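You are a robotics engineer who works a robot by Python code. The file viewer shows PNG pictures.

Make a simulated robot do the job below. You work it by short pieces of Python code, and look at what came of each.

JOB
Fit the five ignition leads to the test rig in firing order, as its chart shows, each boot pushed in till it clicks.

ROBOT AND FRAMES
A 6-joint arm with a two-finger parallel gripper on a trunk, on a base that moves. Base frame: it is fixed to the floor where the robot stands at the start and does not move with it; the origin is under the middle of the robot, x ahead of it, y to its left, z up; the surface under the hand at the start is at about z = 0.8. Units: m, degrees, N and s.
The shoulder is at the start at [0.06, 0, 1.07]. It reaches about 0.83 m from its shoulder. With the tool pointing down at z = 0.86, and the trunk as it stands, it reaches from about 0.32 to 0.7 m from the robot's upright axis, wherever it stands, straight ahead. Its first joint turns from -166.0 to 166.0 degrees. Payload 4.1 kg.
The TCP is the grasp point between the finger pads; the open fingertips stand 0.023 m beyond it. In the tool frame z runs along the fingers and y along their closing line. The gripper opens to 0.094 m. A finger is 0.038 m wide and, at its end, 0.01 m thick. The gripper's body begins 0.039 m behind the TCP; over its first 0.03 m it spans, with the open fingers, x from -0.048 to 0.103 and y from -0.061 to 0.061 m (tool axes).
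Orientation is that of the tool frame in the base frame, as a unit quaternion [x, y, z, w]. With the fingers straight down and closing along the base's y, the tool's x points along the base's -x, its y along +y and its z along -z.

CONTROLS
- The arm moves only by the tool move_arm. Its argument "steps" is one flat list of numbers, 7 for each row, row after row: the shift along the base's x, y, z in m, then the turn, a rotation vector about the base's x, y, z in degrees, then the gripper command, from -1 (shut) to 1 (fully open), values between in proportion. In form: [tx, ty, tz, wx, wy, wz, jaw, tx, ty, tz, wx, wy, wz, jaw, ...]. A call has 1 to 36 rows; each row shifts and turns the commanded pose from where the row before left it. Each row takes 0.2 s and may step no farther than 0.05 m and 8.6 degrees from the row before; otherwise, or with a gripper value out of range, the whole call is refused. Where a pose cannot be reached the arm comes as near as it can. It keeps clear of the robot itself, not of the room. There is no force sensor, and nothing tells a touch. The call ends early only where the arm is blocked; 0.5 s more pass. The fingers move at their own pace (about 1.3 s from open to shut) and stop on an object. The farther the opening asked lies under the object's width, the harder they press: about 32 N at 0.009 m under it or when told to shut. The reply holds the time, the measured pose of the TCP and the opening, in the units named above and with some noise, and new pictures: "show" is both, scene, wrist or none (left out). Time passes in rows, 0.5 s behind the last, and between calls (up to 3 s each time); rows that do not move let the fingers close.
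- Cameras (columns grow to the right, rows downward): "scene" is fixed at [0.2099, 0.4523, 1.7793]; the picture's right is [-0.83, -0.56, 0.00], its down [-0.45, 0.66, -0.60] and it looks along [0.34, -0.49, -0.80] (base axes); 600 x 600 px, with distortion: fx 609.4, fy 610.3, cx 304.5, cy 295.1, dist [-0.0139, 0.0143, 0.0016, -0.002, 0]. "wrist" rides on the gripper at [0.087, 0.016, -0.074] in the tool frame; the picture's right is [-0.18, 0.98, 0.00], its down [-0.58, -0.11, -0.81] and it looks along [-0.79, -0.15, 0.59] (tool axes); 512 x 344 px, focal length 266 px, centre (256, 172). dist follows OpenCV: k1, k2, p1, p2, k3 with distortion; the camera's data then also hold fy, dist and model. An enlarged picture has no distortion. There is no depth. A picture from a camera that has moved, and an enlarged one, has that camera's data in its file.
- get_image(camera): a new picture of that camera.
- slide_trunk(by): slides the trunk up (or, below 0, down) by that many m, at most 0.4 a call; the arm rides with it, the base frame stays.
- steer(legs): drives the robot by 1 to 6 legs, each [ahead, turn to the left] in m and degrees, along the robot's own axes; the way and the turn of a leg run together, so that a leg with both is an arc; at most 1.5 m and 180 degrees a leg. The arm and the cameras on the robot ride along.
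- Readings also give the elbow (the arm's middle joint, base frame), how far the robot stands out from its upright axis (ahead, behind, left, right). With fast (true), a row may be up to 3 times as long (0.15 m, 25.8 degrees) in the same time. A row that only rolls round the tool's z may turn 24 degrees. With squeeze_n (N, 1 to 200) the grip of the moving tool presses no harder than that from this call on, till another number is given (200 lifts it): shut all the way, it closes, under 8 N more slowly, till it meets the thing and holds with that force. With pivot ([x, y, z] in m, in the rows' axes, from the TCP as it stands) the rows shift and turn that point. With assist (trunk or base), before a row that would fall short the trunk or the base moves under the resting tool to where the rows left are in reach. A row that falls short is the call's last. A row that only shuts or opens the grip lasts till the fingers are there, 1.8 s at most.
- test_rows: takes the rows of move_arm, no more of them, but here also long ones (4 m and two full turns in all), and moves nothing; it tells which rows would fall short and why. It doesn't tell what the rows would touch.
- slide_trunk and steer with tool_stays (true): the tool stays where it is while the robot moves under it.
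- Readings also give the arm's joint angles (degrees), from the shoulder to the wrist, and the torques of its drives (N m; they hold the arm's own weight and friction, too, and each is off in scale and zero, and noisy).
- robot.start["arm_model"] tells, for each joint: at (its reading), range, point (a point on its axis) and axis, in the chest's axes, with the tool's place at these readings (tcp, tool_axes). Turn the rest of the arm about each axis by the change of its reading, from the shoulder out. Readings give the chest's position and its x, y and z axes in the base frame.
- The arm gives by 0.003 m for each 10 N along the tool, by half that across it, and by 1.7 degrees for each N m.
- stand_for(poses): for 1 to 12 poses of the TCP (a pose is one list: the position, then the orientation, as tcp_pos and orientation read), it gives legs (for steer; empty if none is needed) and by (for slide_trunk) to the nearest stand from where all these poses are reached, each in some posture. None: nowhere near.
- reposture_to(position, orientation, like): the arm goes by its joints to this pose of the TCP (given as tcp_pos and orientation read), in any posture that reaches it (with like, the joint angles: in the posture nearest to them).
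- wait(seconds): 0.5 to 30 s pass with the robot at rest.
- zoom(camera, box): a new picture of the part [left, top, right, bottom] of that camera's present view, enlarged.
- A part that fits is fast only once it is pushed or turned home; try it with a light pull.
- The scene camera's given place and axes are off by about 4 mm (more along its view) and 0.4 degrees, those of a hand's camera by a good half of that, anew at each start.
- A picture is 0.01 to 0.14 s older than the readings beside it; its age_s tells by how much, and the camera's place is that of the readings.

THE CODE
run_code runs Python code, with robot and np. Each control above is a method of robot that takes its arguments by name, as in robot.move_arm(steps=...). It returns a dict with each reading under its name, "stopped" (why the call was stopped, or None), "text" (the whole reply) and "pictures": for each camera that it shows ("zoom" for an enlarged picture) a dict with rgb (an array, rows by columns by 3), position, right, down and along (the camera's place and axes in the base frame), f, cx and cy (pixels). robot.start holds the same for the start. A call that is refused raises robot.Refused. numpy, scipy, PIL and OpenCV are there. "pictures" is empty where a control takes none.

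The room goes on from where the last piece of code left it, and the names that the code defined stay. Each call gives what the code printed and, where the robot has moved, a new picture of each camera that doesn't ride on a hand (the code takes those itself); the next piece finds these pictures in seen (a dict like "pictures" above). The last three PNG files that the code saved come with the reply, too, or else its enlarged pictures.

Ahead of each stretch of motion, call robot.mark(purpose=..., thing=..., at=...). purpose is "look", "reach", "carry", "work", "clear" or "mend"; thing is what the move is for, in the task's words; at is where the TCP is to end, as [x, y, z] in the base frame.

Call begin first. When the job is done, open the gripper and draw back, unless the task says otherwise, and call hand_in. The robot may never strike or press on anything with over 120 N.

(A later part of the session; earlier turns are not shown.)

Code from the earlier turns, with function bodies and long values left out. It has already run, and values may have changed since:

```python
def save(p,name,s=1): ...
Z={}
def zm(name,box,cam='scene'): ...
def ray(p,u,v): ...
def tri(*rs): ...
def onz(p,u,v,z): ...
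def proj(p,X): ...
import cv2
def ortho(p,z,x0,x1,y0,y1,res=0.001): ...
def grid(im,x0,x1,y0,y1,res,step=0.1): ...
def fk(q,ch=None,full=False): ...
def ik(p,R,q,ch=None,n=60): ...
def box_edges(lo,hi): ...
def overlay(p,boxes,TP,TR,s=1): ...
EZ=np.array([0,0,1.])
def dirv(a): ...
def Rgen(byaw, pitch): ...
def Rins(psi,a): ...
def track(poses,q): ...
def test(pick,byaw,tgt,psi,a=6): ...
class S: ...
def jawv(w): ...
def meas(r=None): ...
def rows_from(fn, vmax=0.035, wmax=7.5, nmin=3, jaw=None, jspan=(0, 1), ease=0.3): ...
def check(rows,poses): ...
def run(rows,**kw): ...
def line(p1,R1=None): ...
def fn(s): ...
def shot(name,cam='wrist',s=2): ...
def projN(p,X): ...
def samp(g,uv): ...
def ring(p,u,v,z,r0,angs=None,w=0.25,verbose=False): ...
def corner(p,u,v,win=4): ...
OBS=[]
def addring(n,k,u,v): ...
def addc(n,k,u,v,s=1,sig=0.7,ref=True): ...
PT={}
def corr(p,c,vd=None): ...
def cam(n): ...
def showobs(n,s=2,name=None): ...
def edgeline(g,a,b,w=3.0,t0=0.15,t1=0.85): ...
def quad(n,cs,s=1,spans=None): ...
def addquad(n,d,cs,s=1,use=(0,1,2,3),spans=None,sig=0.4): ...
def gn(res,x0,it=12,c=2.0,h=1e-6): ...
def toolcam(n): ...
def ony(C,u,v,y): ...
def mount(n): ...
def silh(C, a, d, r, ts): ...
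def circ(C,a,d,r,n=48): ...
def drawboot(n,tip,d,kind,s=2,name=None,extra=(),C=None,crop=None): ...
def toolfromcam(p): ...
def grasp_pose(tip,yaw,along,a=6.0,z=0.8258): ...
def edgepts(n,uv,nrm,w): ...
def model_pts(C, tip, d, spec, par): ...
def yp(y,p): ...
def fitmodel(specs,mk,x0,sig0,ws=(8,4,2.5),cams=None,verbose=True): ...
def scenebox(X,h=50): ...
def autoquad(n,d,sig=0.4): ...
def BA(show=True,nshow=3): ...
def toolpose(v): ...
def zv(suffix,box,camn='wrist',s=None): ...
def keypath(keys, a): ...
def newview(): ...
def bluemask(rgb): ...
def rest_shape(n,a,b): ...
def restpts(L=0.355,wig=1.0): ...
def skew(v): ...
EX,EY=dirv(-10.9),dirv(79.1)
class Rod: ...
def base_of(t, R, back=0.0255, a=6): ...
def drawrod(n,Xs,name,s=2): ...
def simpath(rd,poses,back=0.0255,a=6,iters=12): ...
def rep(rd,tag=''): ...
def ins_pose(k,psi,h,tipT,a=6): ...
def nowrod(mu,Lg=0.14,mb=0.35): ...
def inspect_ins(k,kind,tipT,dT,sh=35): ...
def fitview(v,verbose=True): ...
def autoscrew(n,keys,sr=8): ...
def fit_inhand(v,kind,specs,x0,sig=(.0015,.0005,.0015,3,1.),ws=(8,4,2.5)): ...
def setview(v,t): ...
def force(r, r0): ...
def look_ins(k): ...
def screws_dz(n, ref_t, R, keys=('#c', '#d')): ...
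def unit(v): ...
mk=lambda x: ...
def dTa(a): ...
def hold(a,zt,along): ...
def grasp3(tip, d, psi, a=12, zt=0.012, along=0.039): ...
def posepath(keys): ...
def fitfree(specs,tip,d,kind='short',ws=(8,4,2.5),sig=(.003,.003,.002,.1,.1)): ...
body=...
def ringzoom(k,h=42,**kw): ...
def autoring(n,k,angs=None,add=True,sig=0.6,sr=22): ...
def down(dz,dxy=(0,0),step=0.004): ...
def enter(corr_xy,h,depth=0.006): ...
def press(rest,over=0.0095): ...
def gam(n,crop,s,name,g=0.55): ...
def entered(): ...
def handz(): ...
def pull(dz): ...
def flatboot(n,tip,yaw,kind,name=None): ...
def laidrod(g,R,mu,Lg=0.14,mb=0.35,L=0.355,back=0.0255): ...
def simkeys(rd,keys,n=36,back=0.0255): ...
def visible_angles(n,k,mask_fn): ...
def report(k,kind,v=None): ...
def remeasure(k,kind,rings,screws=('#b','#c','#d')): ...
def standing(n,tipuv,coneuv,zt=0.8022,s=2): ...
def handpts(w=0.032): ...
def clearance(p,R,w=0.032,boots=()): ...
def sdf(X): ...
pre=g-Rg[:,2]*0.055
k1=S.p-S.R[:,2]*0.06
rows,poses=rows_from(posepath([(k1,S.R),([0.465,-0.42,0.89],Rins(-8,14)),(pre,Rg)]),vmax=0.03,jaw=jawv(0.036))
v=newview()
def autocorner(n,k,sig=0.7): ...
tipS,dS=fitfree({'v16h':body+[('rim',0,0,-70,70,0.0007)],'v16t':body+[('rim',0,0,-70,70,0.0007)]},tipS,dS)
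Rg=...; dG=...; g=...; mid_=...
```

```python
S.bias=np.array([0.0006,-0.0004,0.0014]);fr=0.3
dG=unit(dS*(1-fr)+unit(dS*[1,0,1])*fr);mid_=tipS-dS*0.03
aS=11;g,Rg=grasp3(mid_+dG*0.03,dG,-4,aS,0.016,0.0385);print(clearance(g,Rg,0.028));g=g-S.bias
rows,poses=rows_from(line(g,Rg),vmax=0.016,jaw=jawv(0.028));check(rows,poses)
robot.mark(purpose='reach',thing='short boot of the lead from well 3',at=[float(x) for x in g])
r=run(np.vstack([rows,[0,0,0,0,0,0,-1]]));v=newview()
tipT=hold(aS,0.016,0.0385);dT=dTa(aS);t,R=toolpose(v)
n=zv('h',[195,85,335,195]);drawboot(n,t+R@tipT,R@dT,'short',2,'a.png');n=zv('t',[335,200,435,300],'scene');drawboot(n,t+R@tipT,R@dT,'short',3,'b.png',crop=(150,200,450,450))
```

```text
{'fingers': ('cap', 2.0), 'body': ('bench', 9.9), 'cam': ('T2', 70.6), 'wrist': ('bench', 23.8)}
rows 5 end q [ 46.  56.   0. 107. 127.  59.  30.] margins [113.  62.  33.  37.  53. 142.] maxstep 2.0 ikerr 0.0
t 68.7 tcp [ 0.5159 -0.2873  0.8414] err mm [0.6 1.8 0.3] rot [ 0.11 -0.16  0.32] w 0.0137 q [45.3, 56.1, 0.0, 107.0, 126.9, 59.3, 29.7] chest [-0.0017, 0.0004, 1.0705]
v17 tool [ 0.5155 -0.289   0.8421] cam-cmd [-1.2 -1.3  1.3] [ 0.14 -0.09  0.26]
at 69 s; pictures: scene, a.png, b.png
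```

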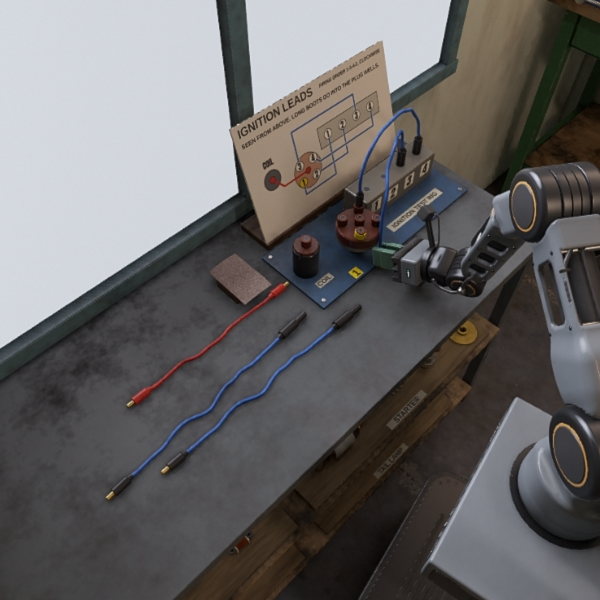

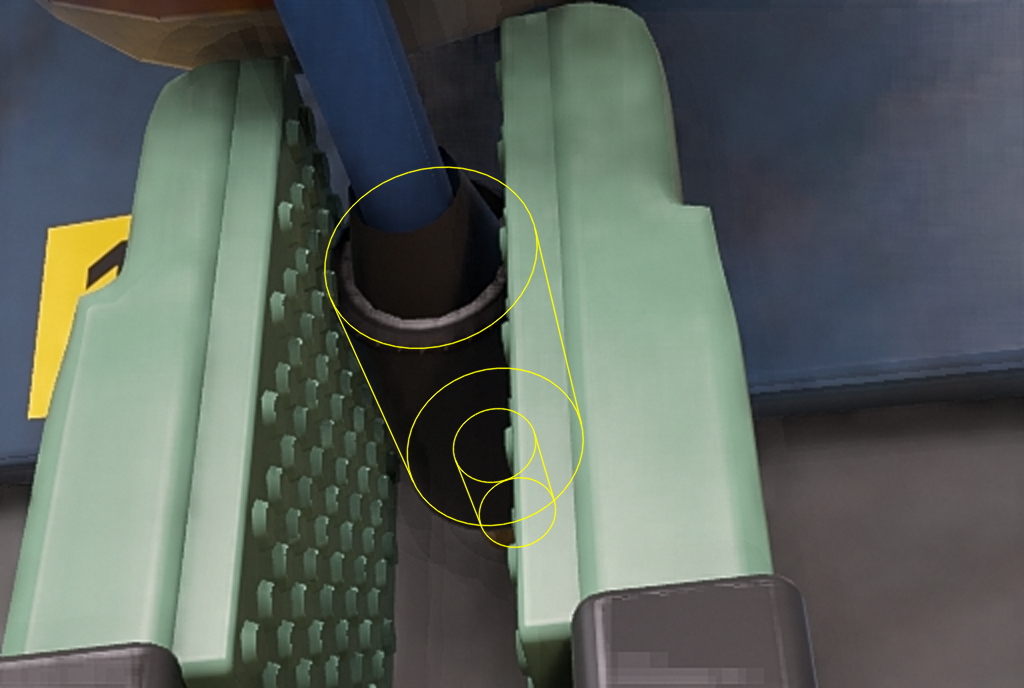

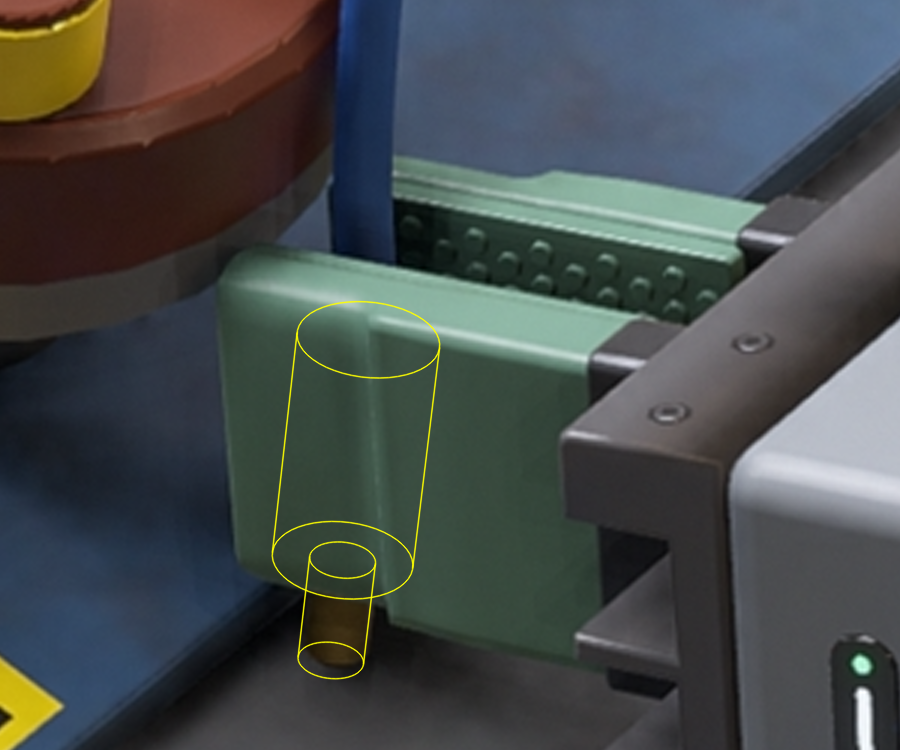

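```python
autoscrew('v17t',['#c','#d']);fitview('v17')
n=zv('k',[225,125,310,190])
def topring(n,v):
    # centre of the bright flat ring on the boot's back, as a ray in the tool frame
    pass
specs={'v17k':[('rim',1,0,15,75,0.0015),('side',1,1,.018,.026)],'v17t':[('side',0,0,.002,.007),('side',0,1,.002,.007),('rim',0,0,-60,60,0.0007)]}
x,tipT,dT=fit_inhand('v17','short',specs,[*tipT,aS,0],sig=(.001,.0003,.001,1,.3))
t,R=toolpose('v17');drawboot('v17k',t+R@tipT,R@dT,'short',3,'a.png');drawboot('v17t',t+R@tipT,R@dT,'short',8,'b.png',crop=(220,360,320,440))
```

```text
#c 1.68 -6.0 -1.5 [397.6875 314.4096]
#d 1.67 -2.5 -2.25 [373.37   337.1021]
view v17 [1.28 0.16 0.15] [0. 0. 0.] res [ 2.3 -0.2 -1.2  0.5] true-cmd [1.41 0.32 1.15]
fit [-0.037   0.0004  0.0216 11.4458  0.0542] med|res| 0.65 sd [0.0001 0.0001 0.0001 0.3965 0.2818]
at 69 s; pictures: a.png, b.png
```

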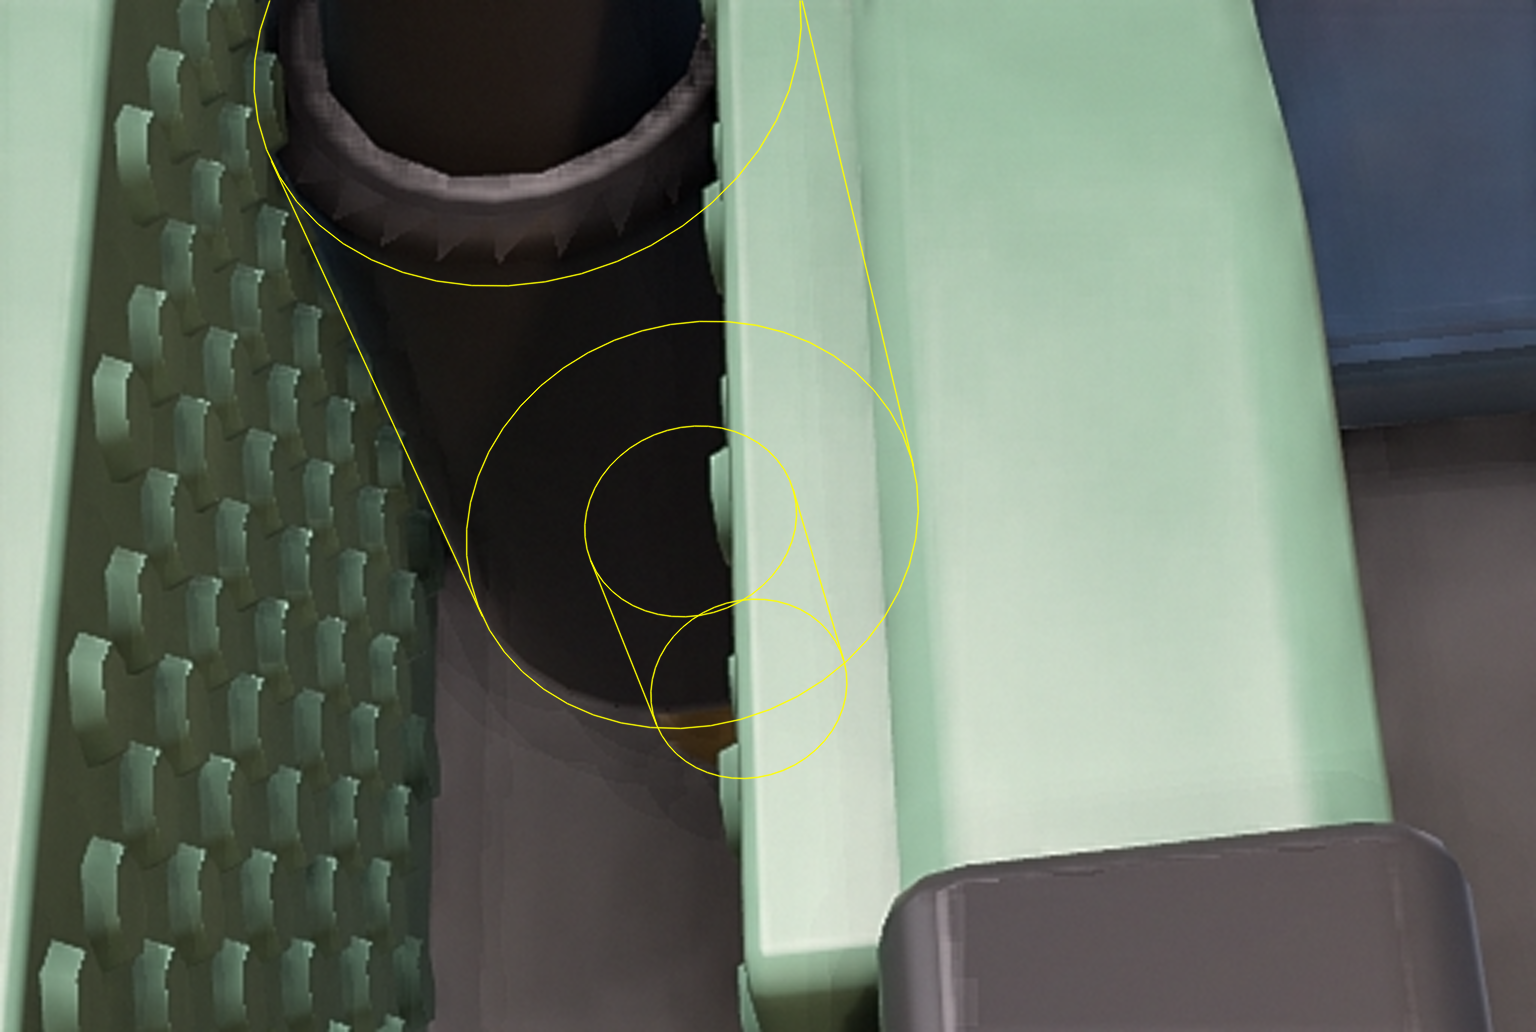

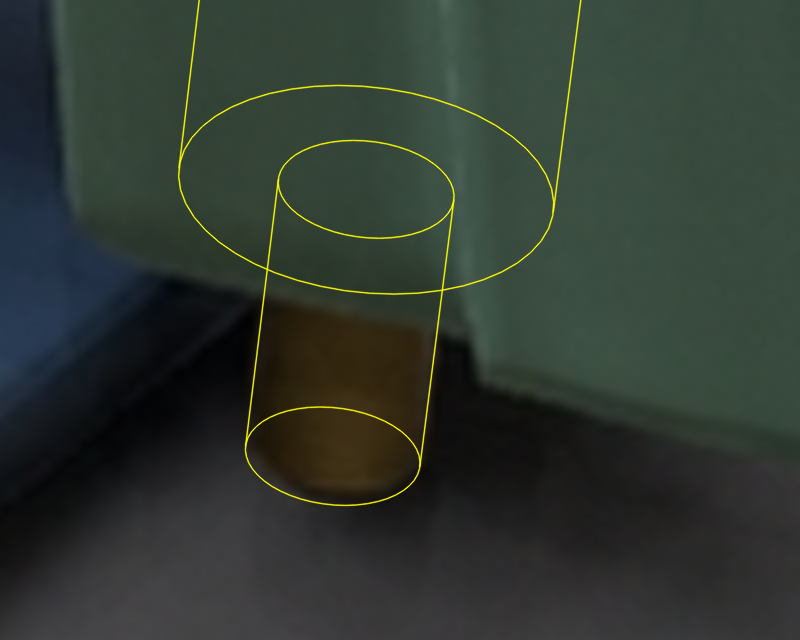

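```python
aS=10.7;tipT=np.array([-0.037,0.0003,0.0218]);dT=dTa(aS);psi=-10;S.bias=np.array([0.0005,-0.001,0.0018])
p1,R1=ins_pose('T3',psi,0.0035,tipT,aS);p1=p1-S.bias;print(p1)
keys=[(S.p+[-0.014,0.001,0.018],S.R),([0.503,-0.275,0.925],Rins(psi,13)),([0.54,-0.268,0.957],R1),(p1+[-0.006,0.001,0.012],R1),(p1+[0,0,0.006],R1)]
rows,poses=rows_from(posepath(keys),vmax=0.024);Q=check(rows,poses)
print(min(min(c[1] for c in clearance(p,R,0.014,['T4']).values()) for p,R in poses),[round(float(sdf(np.array([p+R@tipT]))[3:].min())*1000) for p,R in poses])
rows=np.vstack([rows,down(-0.006,step=0.003)])
robot.mark(purpose='carry',thing='short boot of lead 3 to distributor tower 3',at=[float(x) for x in p1])
r=run(rows);rfree=r;v=newview();inspect_ins('T3','short',tipT,dT)
```

```text
[ 0.6033 -0.2746  0.943 ]
rows 12 end q [ 33.  46.   0. 105. 151.  53.  14.] margins [117.  62.  25.  13.  52. 142.] maxstep 9.0 ikerr 0.0
3.9 [52, 50, 41, 34, 32, 29, 24, 16, 16, 15, 11, 8]
t 71.8 tcp [ 0.6046 -0.274   0.9447] err mm [1.3 0.6 1.7] rot [ 0.09 -0.11 -0.2 ] w 0.0139 q [33.1, 47.0, 0.0, 104.5, 151.5, 53.6, 13.5] chest [-0.0015, 0.0003, 1.0704]
v18 tool [ 0.6036 -0.2749  0.9447] cam-cmd [-1.3 -0.7  1.7] [ 0.18 -0.02 -0.12]
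tip - socket mm [-0.15  0.73  3.44] axis [ 0.0004  0.0031 -1.    ]
at 72 s; pictures: scene, a.png, b.png, c.png
```

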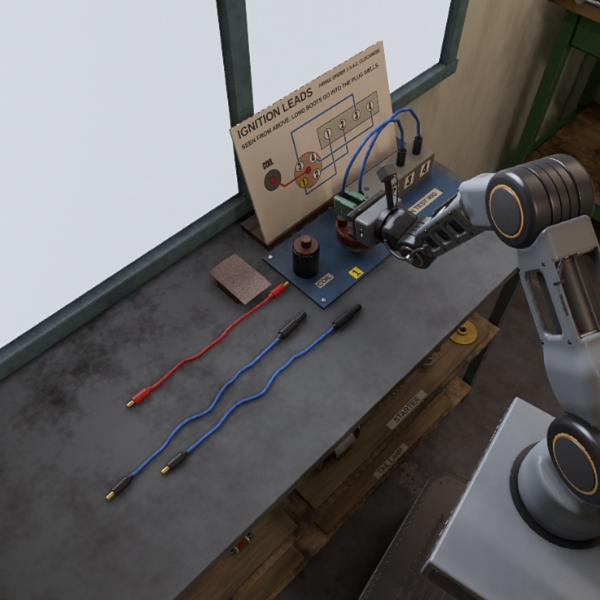

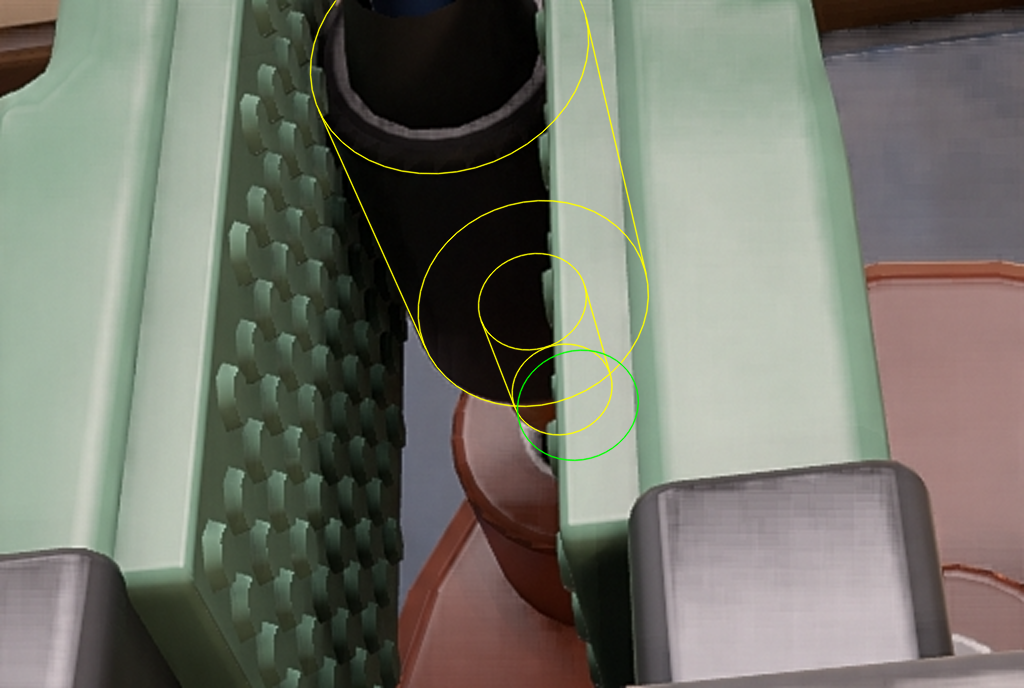

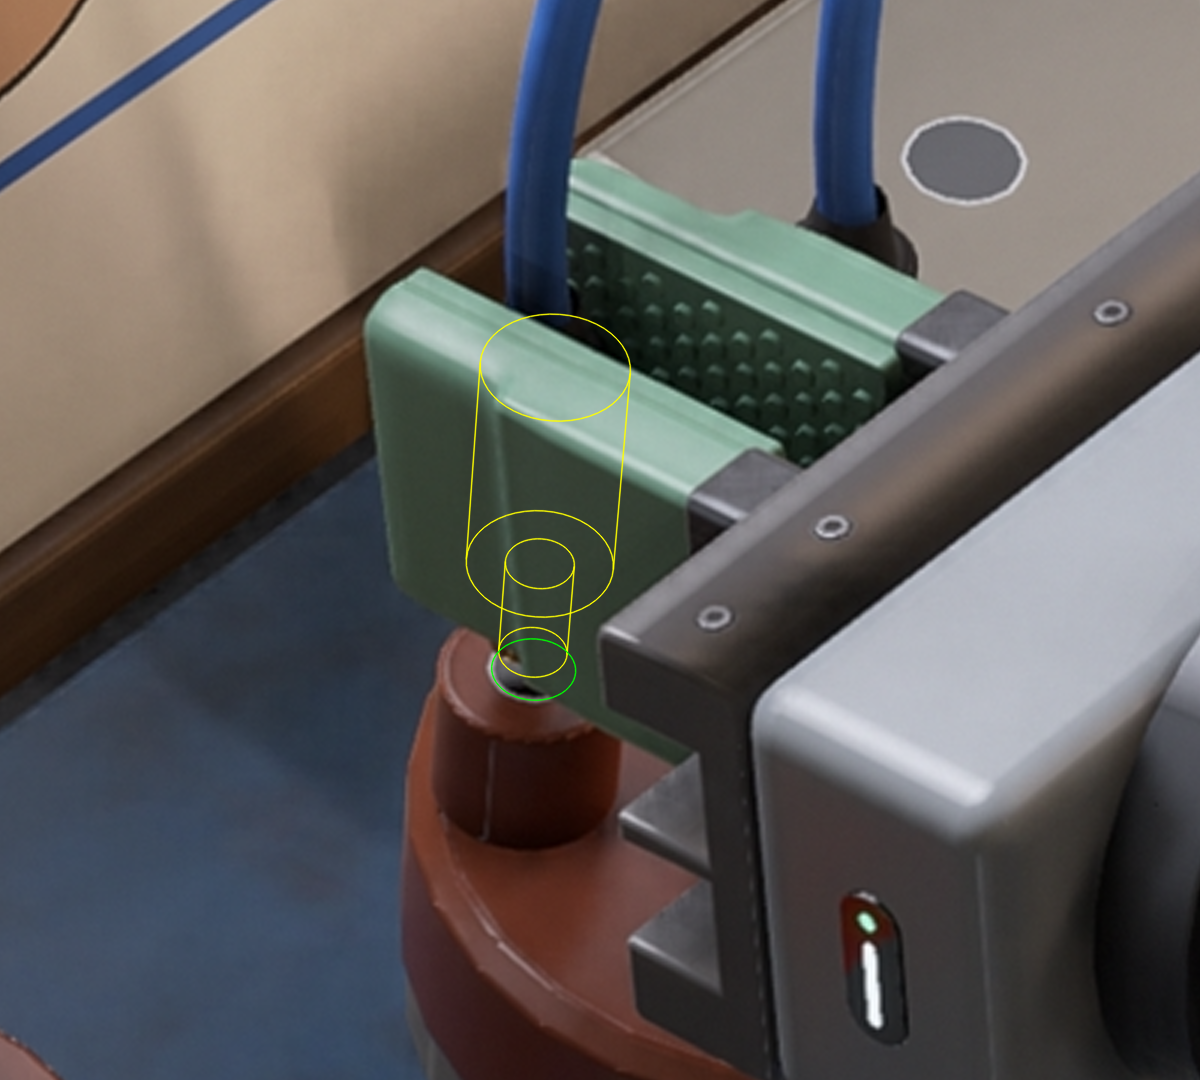

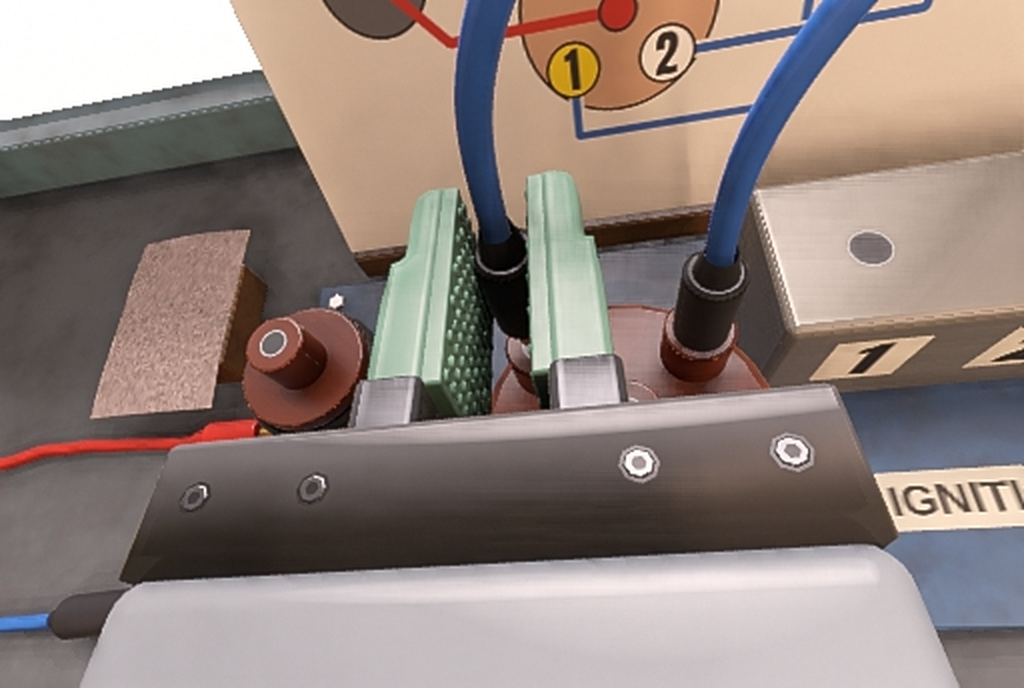

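```python
ringzoom('CO');ringzoom('W1')
for k,(u,v_) in {'#b':(1111,312),'#c':(832,527),'#d':(714,617)}.items(): addc('v18t',k,u+360,v_+360,3,0.7,False)
fitview('v18');n=zv('k',[225,125,310,190]);t,R=toolpose('v18');e=t+R@tipT-PT['T3'];print(e*1000,R@dT)
drawboot(n,t+R@tipT,R@dT,'short',4,'a.png',[(PT['T3'],EZ,0.00462)],crop=(70,0,330,330));drawboot('v18t',t+R@tipT,R@dT,'short',10,'b.png',[(PT['T3'],EZ,0.00462)],crop=(255,305,335,375))
```

```text
ring [257.95 183.61] r 4.6 n 60 rms 0.054
    v18rCO CO shift mm [-1.54 -0.36  0.  ]
ring [256.63 183.54] r 6.93 n 60 rms 0.09
    v18rW1 W1 shift mm [-1.34  0.74  0.  ]
view v18 [ 1.06 -0.    0.83] [-0.06  0.06 -0.05] res [-0.1  0.3  0.5  0.1  1.3 -0.2  0.8  0.1  0.6  0.5] true-cmd [ 1.4  -0.37  2.57]
[0.8662 0.6758 4.2587] [-0.0006  0.002  -1.    ]
at 75 s; pictures: a.png, b.png
```

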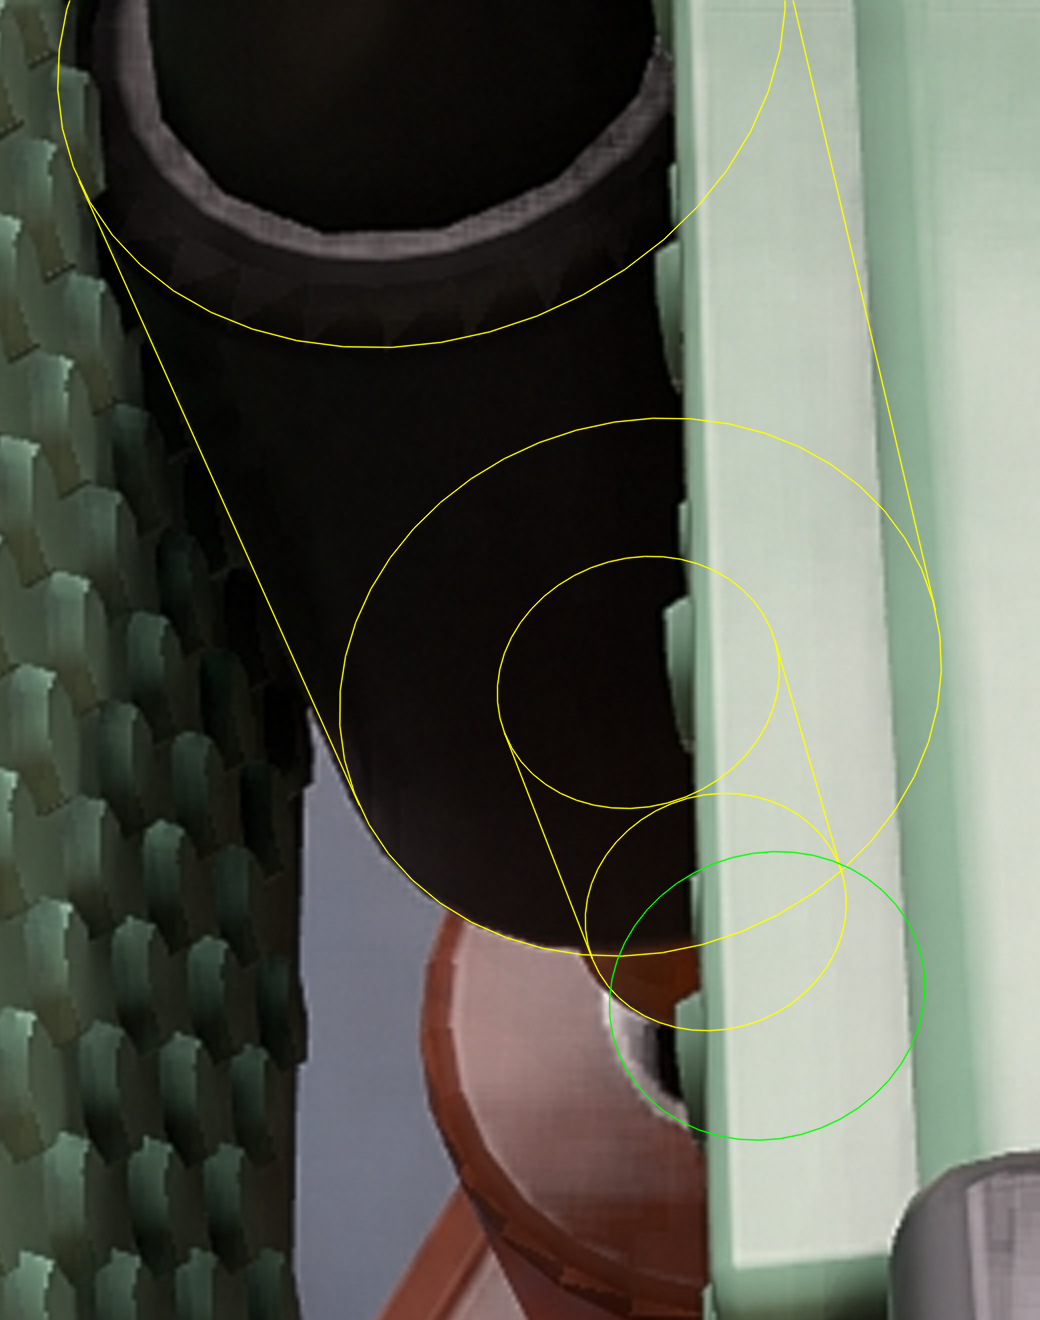

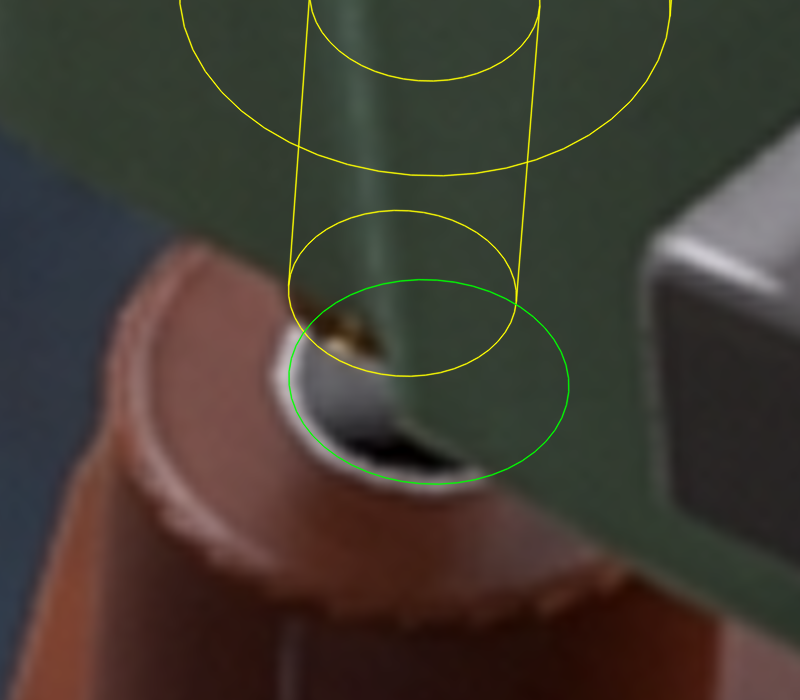

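```python
S.bias=toolpose('v18')[0]-S.p
robot.mark(purpose='work',thing='push the short boot into distributor tower 3',at=[float(x) for x in S.p-e-EZ*0.014])
ok=enter(np.array([-0.00055,-0.00085]),e[2],0.006)
if ok: press(0.0138-0.006,0.008);print(handz())
look_ins('T3')
```

```text
t 76.3 tcp [ 0.6043 -0.2757  0.9341] err mm [ 1.6 -0.3  1.4] rot [ 0.   -0.36 -0.11] w 0.0139 q [33.3, 48.7, 0.0, 103.9, 151.7, 54.8, 12.9] chest [-0.0017, 0.0004, 1.0705]
entered? F [ 0.9  0.2 -3.4] lag mm -1.2
t 77.4 tcp [ 0.6025 -0.2755  0.9266] err mm [-0.5 -0.1  9.7] rot [-0.14 -1.08 -0.02] w 0.0139 q [33.4, 50.5, 0.0, 103.1, 152.0, 56.4, 12.3] chest [-0.0023, 0.0008, 1.0705]
pressed F [  4.4  -3.2 -21.4] lag mm 7.1 over 8.0
0.9276793992308983
at 77 s; pictures: scene, c.png, b.png
```

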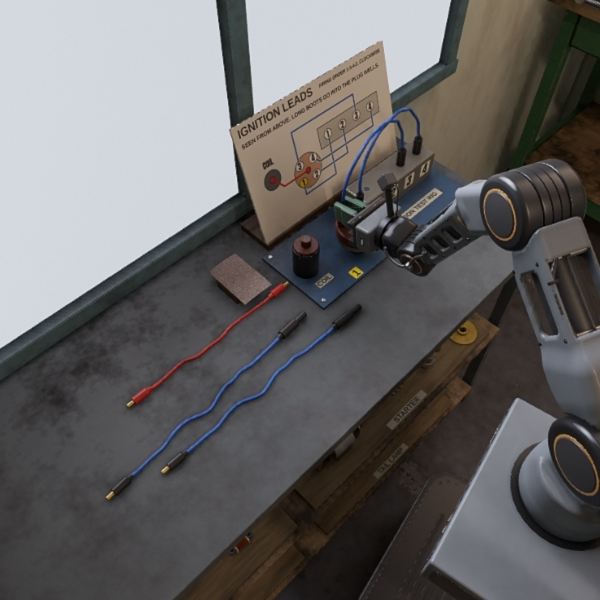

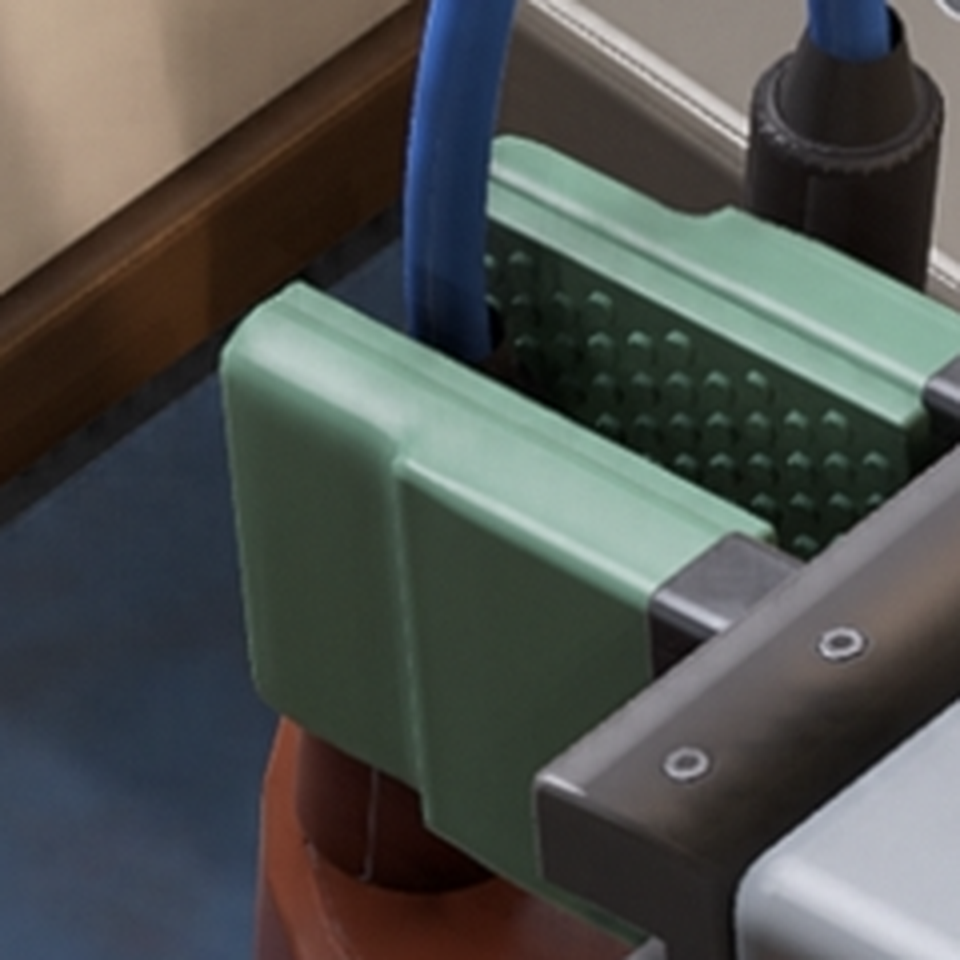

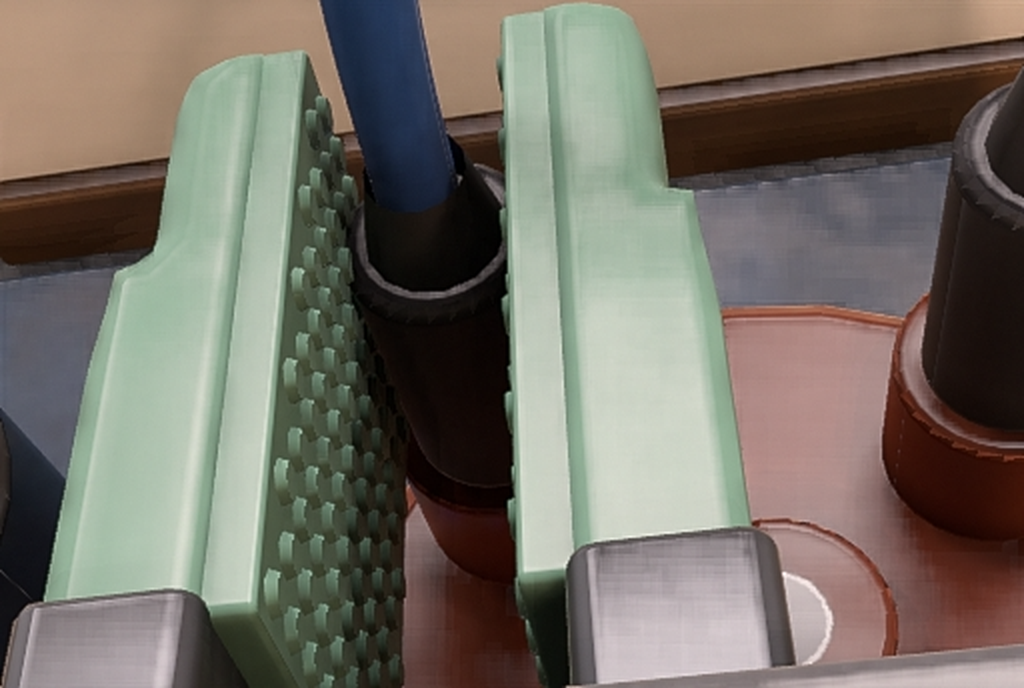

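```python
robot.mark(purpose='work',thing='light pull on the boot in tower 3',at=[float(x) for x in S.p+EZ*0.012])
pull(0.0118);print(handz())
sp=[tri(ray(cam('v16reds'),*np.array(a)/2),ray(cam('v16red'),*np.array(b)/2)) for a,b in [((798,533),(562,181)),((479,773),(238,296)),((393,771),(428,264))]]
for s_ in sp: print(s_)
print('block near right corner',onz(cam('v16red'),744/2,150/2,0.8))
tipR=onz(cam('v16reds'),998/2,510/2,0.808)
specs={'v16reds':[('side',1,0,.018,.04),('side',1,1,.018,.04),('rim',0,0,-60,60,0.0007)],'v16red':[('side',1,0,.018,.04),('side',1,1,.018,.04),('rim',1,1,-80,-30,0.0015),('rim',1,1,30,80,0.0015)]}
tipR,dR=fitfree(specs,tipR,dirv(-101),sig=(.003,.003,.0005,.05,.05))
drawboot('v16reds',tipR,dR,'short',4,'a.png',crop=(350,220,550,400));drawboot('v16red',tipR,dR,'short',2,'b.png')
nR=np.cross(EZ,dR)
for s_ in sp: print('along',(s_[0]-tipR)@-dR,'side',(s_[0]-tipR)@nR,'z',s_[0][2])
```

```text
t 78.3 tcp [ 0.6034 -0.275   0.9259] err mm [ 0.7  0.4 -2.8] rot [ 0.09  0.05 -0.36] w 0.0139 q [33.3, 49.5, 0.0, 103.8, 152.0, 55.1, 12.4] chest [0.0008, 0.0004, 1.0699]
pull F [-7.4  4.8 10.9]
0.9283148682519382
(array([ 0.6722, -0.1096,  0.823 ]), [np.float64(0.0004410599091829363), np.float64(0.0004410599091833067)])
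(array([ 0.6851, -0.041 ,  0.824 ]), [np.float64(0.0005059343420035576), np.float64(0.0005059343420036929)])
(array([ 0.7083, -0.0451,  0.8013]), [np.float64(0.0004780071213117889), np.float64(0.0004780071213118446)])
block near right corner [ 0.6961 -0.1138  0.8   ]
fit [ 0.6547 -0.1405  0.8078  0.0055 -0.0148] med|res| 0.98 sd [0.0004 0.0003 0.0004 0.0168 0.0098]
tip [ 0.6547 -0.1405  0.8078] dir [-0.1925 -0.9812  0.0157] az -101.1 dip -0.9
along 0.03344614943515742 side 0.011220280839285623 z 0.8230361510876851
along 0.10316187279247559 side 0.010619239241155 z 0.8240431815892352
along 0.10395009439835022 side 0.03421774168343784 z 0.8012877403758287
at 78 s; pictures: scene, a.png, b.png
```

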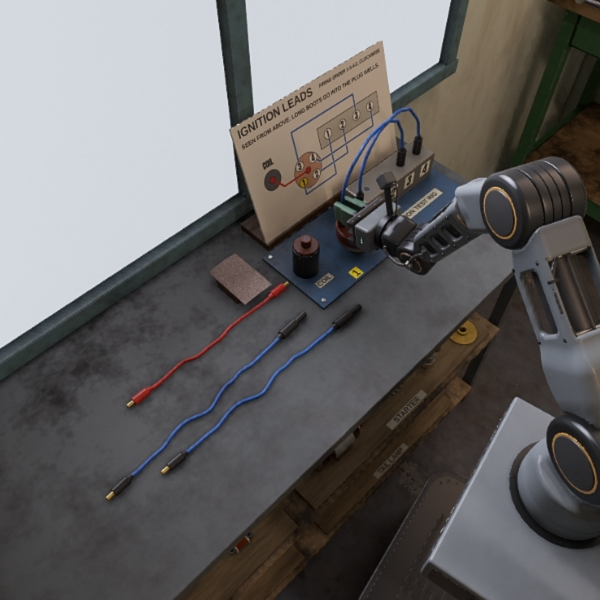

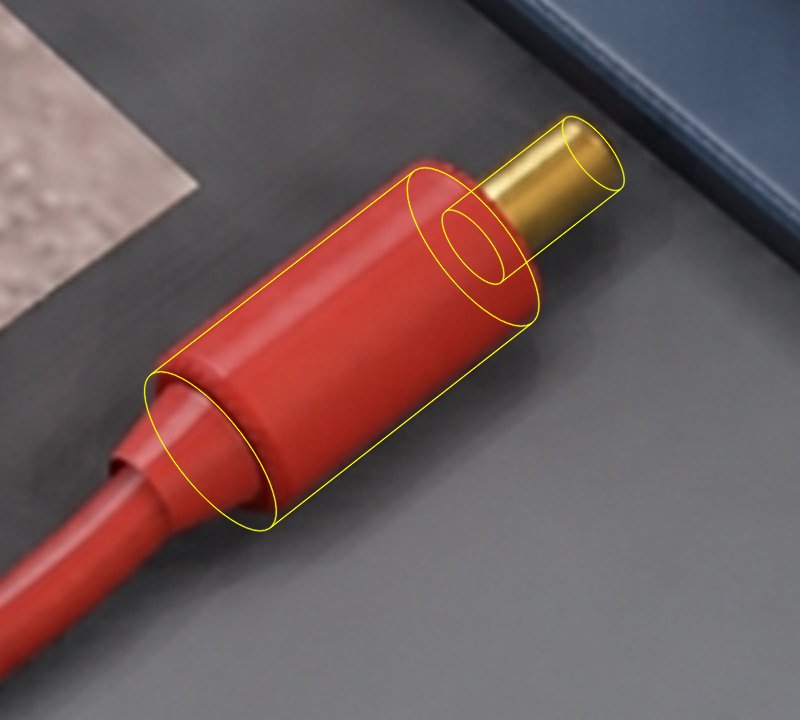

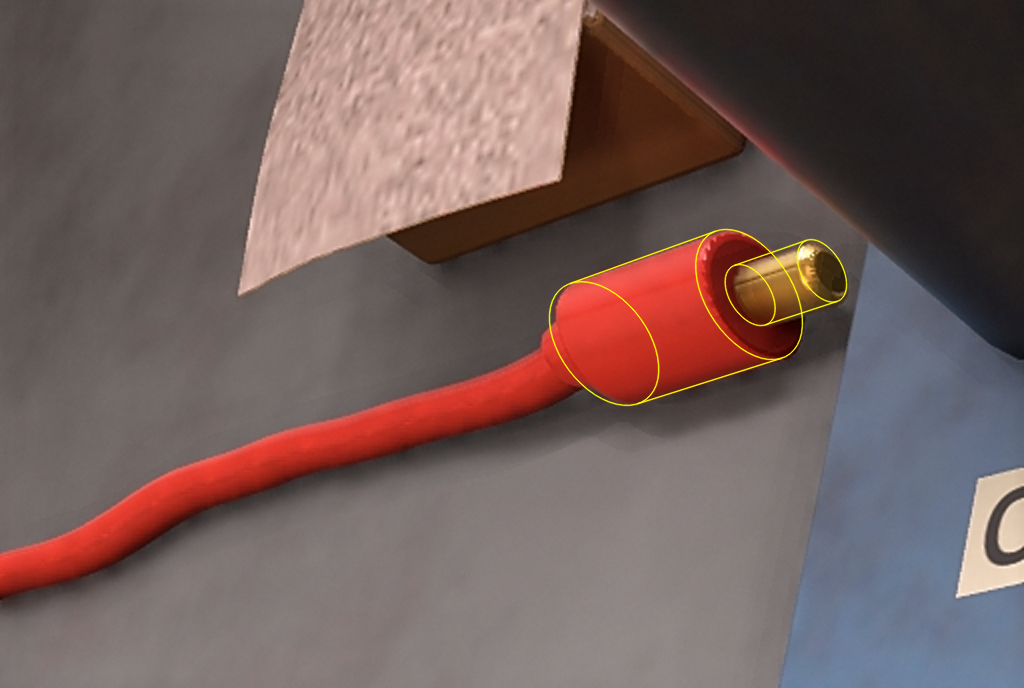

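```python
yawR=-101.1;dR=dirv(yawR);nR=np.cross(EZ,dR);tipR=np.array([0.6549,-0.1412,0.808])
pl=[onz(cam('v16reds'),u/2,v_/2,0.809) for u,v_ in [(690,215),(1199,628)]];print('plate edge along',[(p-tipR)@-dR for p in pl])
def flat_pose(tip,yaw,a,corner_along,clear=0.0017):
    # lowest fingertip corner (cable side) at corner_along from the tip
    R=Rgen(yaw,a);c=np.array(tip)-dirv(yaw)*corner_along;c[2]=0.8+clear
    return c-R@np.array([0.019,0,0.023]),R
def paper_clear(p,R,w):
    out=[]
    for k,X in handpts(w).items():
        W=p+X@R.T-tipR;q=np.abs(np.c_[W@-dR,W@nR,W[:,2]+0.808]-[0.0683,0.066,0.8265])-[0.035,0.055,0.004]
        out.append((np.linalg.norm(np.maximum(q,0),axis=1)+np.minimum(q.max(1),0)).min())
    return round(min(out)*1000,1)
for a,ca in [(14,0.0255),(16,0.0245),(18,0.0235)]:
    g1,Rg1=flat_pose(tipR,yawR,a,ca);print(a,ca,g1,'paper',paper_clear(g1,Rg1,0.028),clearance(g1,Rg1,0.028),ik(g1,Rg1,[10,60,0,50,0,60,100])[0].round())
tipR2=tipR-nR*0.026-dR*0.003
g2,Rg2=flat_pose(tipR2,yawR,7,0.0555);print(g2,'paper',paper_clear(g2,Rg2,0.028),clearance(g2,Rg2,0.028),'in hand',Rg2.T@(tipR2-g2))
p1,R1=ins_pose('CO',10,-0.014,Rg2.T@(tipR2-g2),7);print(clearance(p1,R1,0.026,['T3','T4']),ik(p1,R1,[38,50,0,100,145,50,18])[0].round())
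```

```text
plate edge along [np.float64(-0.00590803909317921), np.float64(-0.0067307344229843085)]
14 0.0255 [ 0.6573 -0.1288  0.8286] paper 0.9 {'fingers': ('plate', 0.6), 'body': ('coil', 1.8), 'cam': ('bench', 60.0), 'wrist': ('COt', 42.0)} [  8.  69.   0.  52. -16.  60. 101.]
16 0.0245 [ 0.6573 -0.1289  0.829 ] paper 1.0 {'fingers': ('plate', 1.4), 'body': ('coil', 4.0), 'cam': ('bench', 56.4), 'wrist': ('COt', 45.3)} [  8.  69.   0.  52. -18.  61. 103.]
18 0.0235 [ 0.6573 -0.1289  0.8294] paper 1.0 {'fingers': ('bench', 1.7), 'body': ('coil', 6.5), 'cam': ('bench', 52.8), 'wrist': ('COt', 48.6)} [  7.  70.   0.  52. -21.  61. 104.]
[ 0.6376 -0.0945  0.8268] paper 8.0 {'fingers': ('bench', 1.7), 'body': ('coil', 25.8), 'cam': ('bench', 71.9), 'wrist': ('coil', 51.9)} in hand [-0.0369 -0.      0.0235]
{'fingers': ('COt', 4.4), 'body': ('T1', 8.2), 'cam': ('bootT3', 86.9), 'wrist': ('T1', 16.8)} [ 30.  52.   0. 101. 135.  63.  19.]
at 78 s; pictures: none, as the robot has not moved
```

```python
S.bias=np.array([0.0009,-0.0004,0.0014])
g1,Rg1=flat_pose(tipR,yawR,18,0.0225);g1=g1-S.bias;pre=g1-Rg1[:,2]*0.036
robot.mark(purpose='clear',thing='short boot in tower 3',at=[float(x) for x in S.p-S.R[:,2]*0.06])
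r=run([[0,0,-0.002,0,0,0,jawv(0.026)],[0,0,0,0,0,0,jawv(0.026)]])
keys=[(S.p,-190,aS-90),(S.p-S.R[:,2]*0.055+EZ*0.008,-187,-77),([0.555,-0.19,0.975],-150,-50),([0.63,-0.115,0.95],-112,0),(pre+EZ*0.02+[0,0.003,0],yawR,17),(pre,yawR,18)]
rows,poses=rows_from(keypath(keys,6),vmax=0.03,jaw=jawv(0.028));Q=check(rows,poses)
print([min(c[1] for c in clearance(p,R,0.028,['T4','T3']).values()) for p,R in poses])
print(robot.test_rows(steps=[float(x) for x in rows.ravel()])['text']);print(Q[:,[4,5,6]].round().tolist())
```

```text
t 79.1 tcp [ 0.603  -0.2742  0.928 ] err mm [0.3 1.2 1.3] rot [ 0.02  0.06 -0.27] w 0.0257 q [33.2, 49.4, 0.0, 103.9, 152.1, 55.0, 12.4] chest [0.0003, 0.0003, 1.0699]
rows 24 end q [  6.  66.   0.  53. -20.  64. 104.] margins [126.  52.  32.  13.  49.  68.] maxstep 11.0 ikerr 0.0
[5.4, 8.0, 14.9, 25.6, 32.2, 37.0, 43.6, 51.8, 60.5, 68.6, 74.9, 70.3, 65.5, 60.9, 57.0, 53.9, 51.3, 48.8, 45.2, 35.8, 26.6, 26.9, 24.8, 24.0]
every row is in reach
[[151.0, 56.0, 13.0], [150.0, 57.0, 13.0], [147.0, 58.0, 13.0], [139.0, 55.0, 17.0], [129.0, 51.0, 23.0], [118.0, 48.0, 30.0], [106.0, 46.0, 37.0], [95.0, 46.0, 45.0], [84.0, 46.0, 52.0], [73.0, 46.0, 59.0], [63.0, 46.0, 66.0], [53.0, 47.0, 73.0], [44.0, 49.0, 80.0], [35.0, 51.0, 85.0], [26.0, 53.0, 91.0], [18.0, 56.0, 95.0], [11.0, 59.0, 98.0], [4.0, 62.0, 100.0], [-3.0, 65.0, 101.0], [-9.0, 66.0, 101.0], [-15.0, 66.0, 102.0], [-19.0, 65.0, 103.0], [-20.0, 64.0, 104.0], [-20.0, 64.0, 104.0]]
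at 79 s; pictures: scene
```

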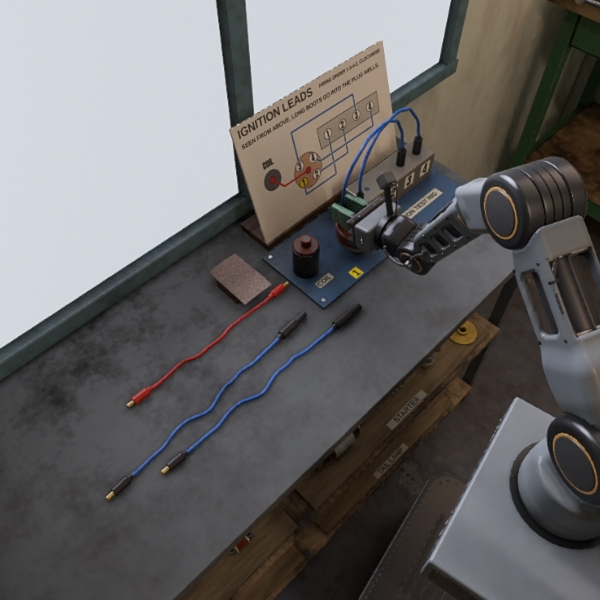

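```python
robot.mark(purpose='reach',thing='near boot of the red coil lead',at=[float(x) for x in g1])
r=run(rows);v=newview();n=zv('a',[150,10,400,180]);drawboot(n,tipR,dR,'short',2,'a.png',[(sp[0][0],EZ,0.001)]);zv('s',[235,230,335,330],'scene',2)
```

```text
t 84.6 tcp [ 0.6583 -0.1179  0.8635] err mm [-0.1  0.7  1.2] rot [0.03 0.07 0.16] w 0.0277 q [6.0, 66.4, 0.0, 52.3, -19.9, 64.3, 104.2] chest [0.0003, 0.0004, 1.0698]
v19 tool [ 0.6592 -0.1186  0.8638] cam-cmd [ 1.9 -0.6  2.3] [-0.06 -0.    0.02]
at 85 s; pictures: scene, a.png, v19s.png
```

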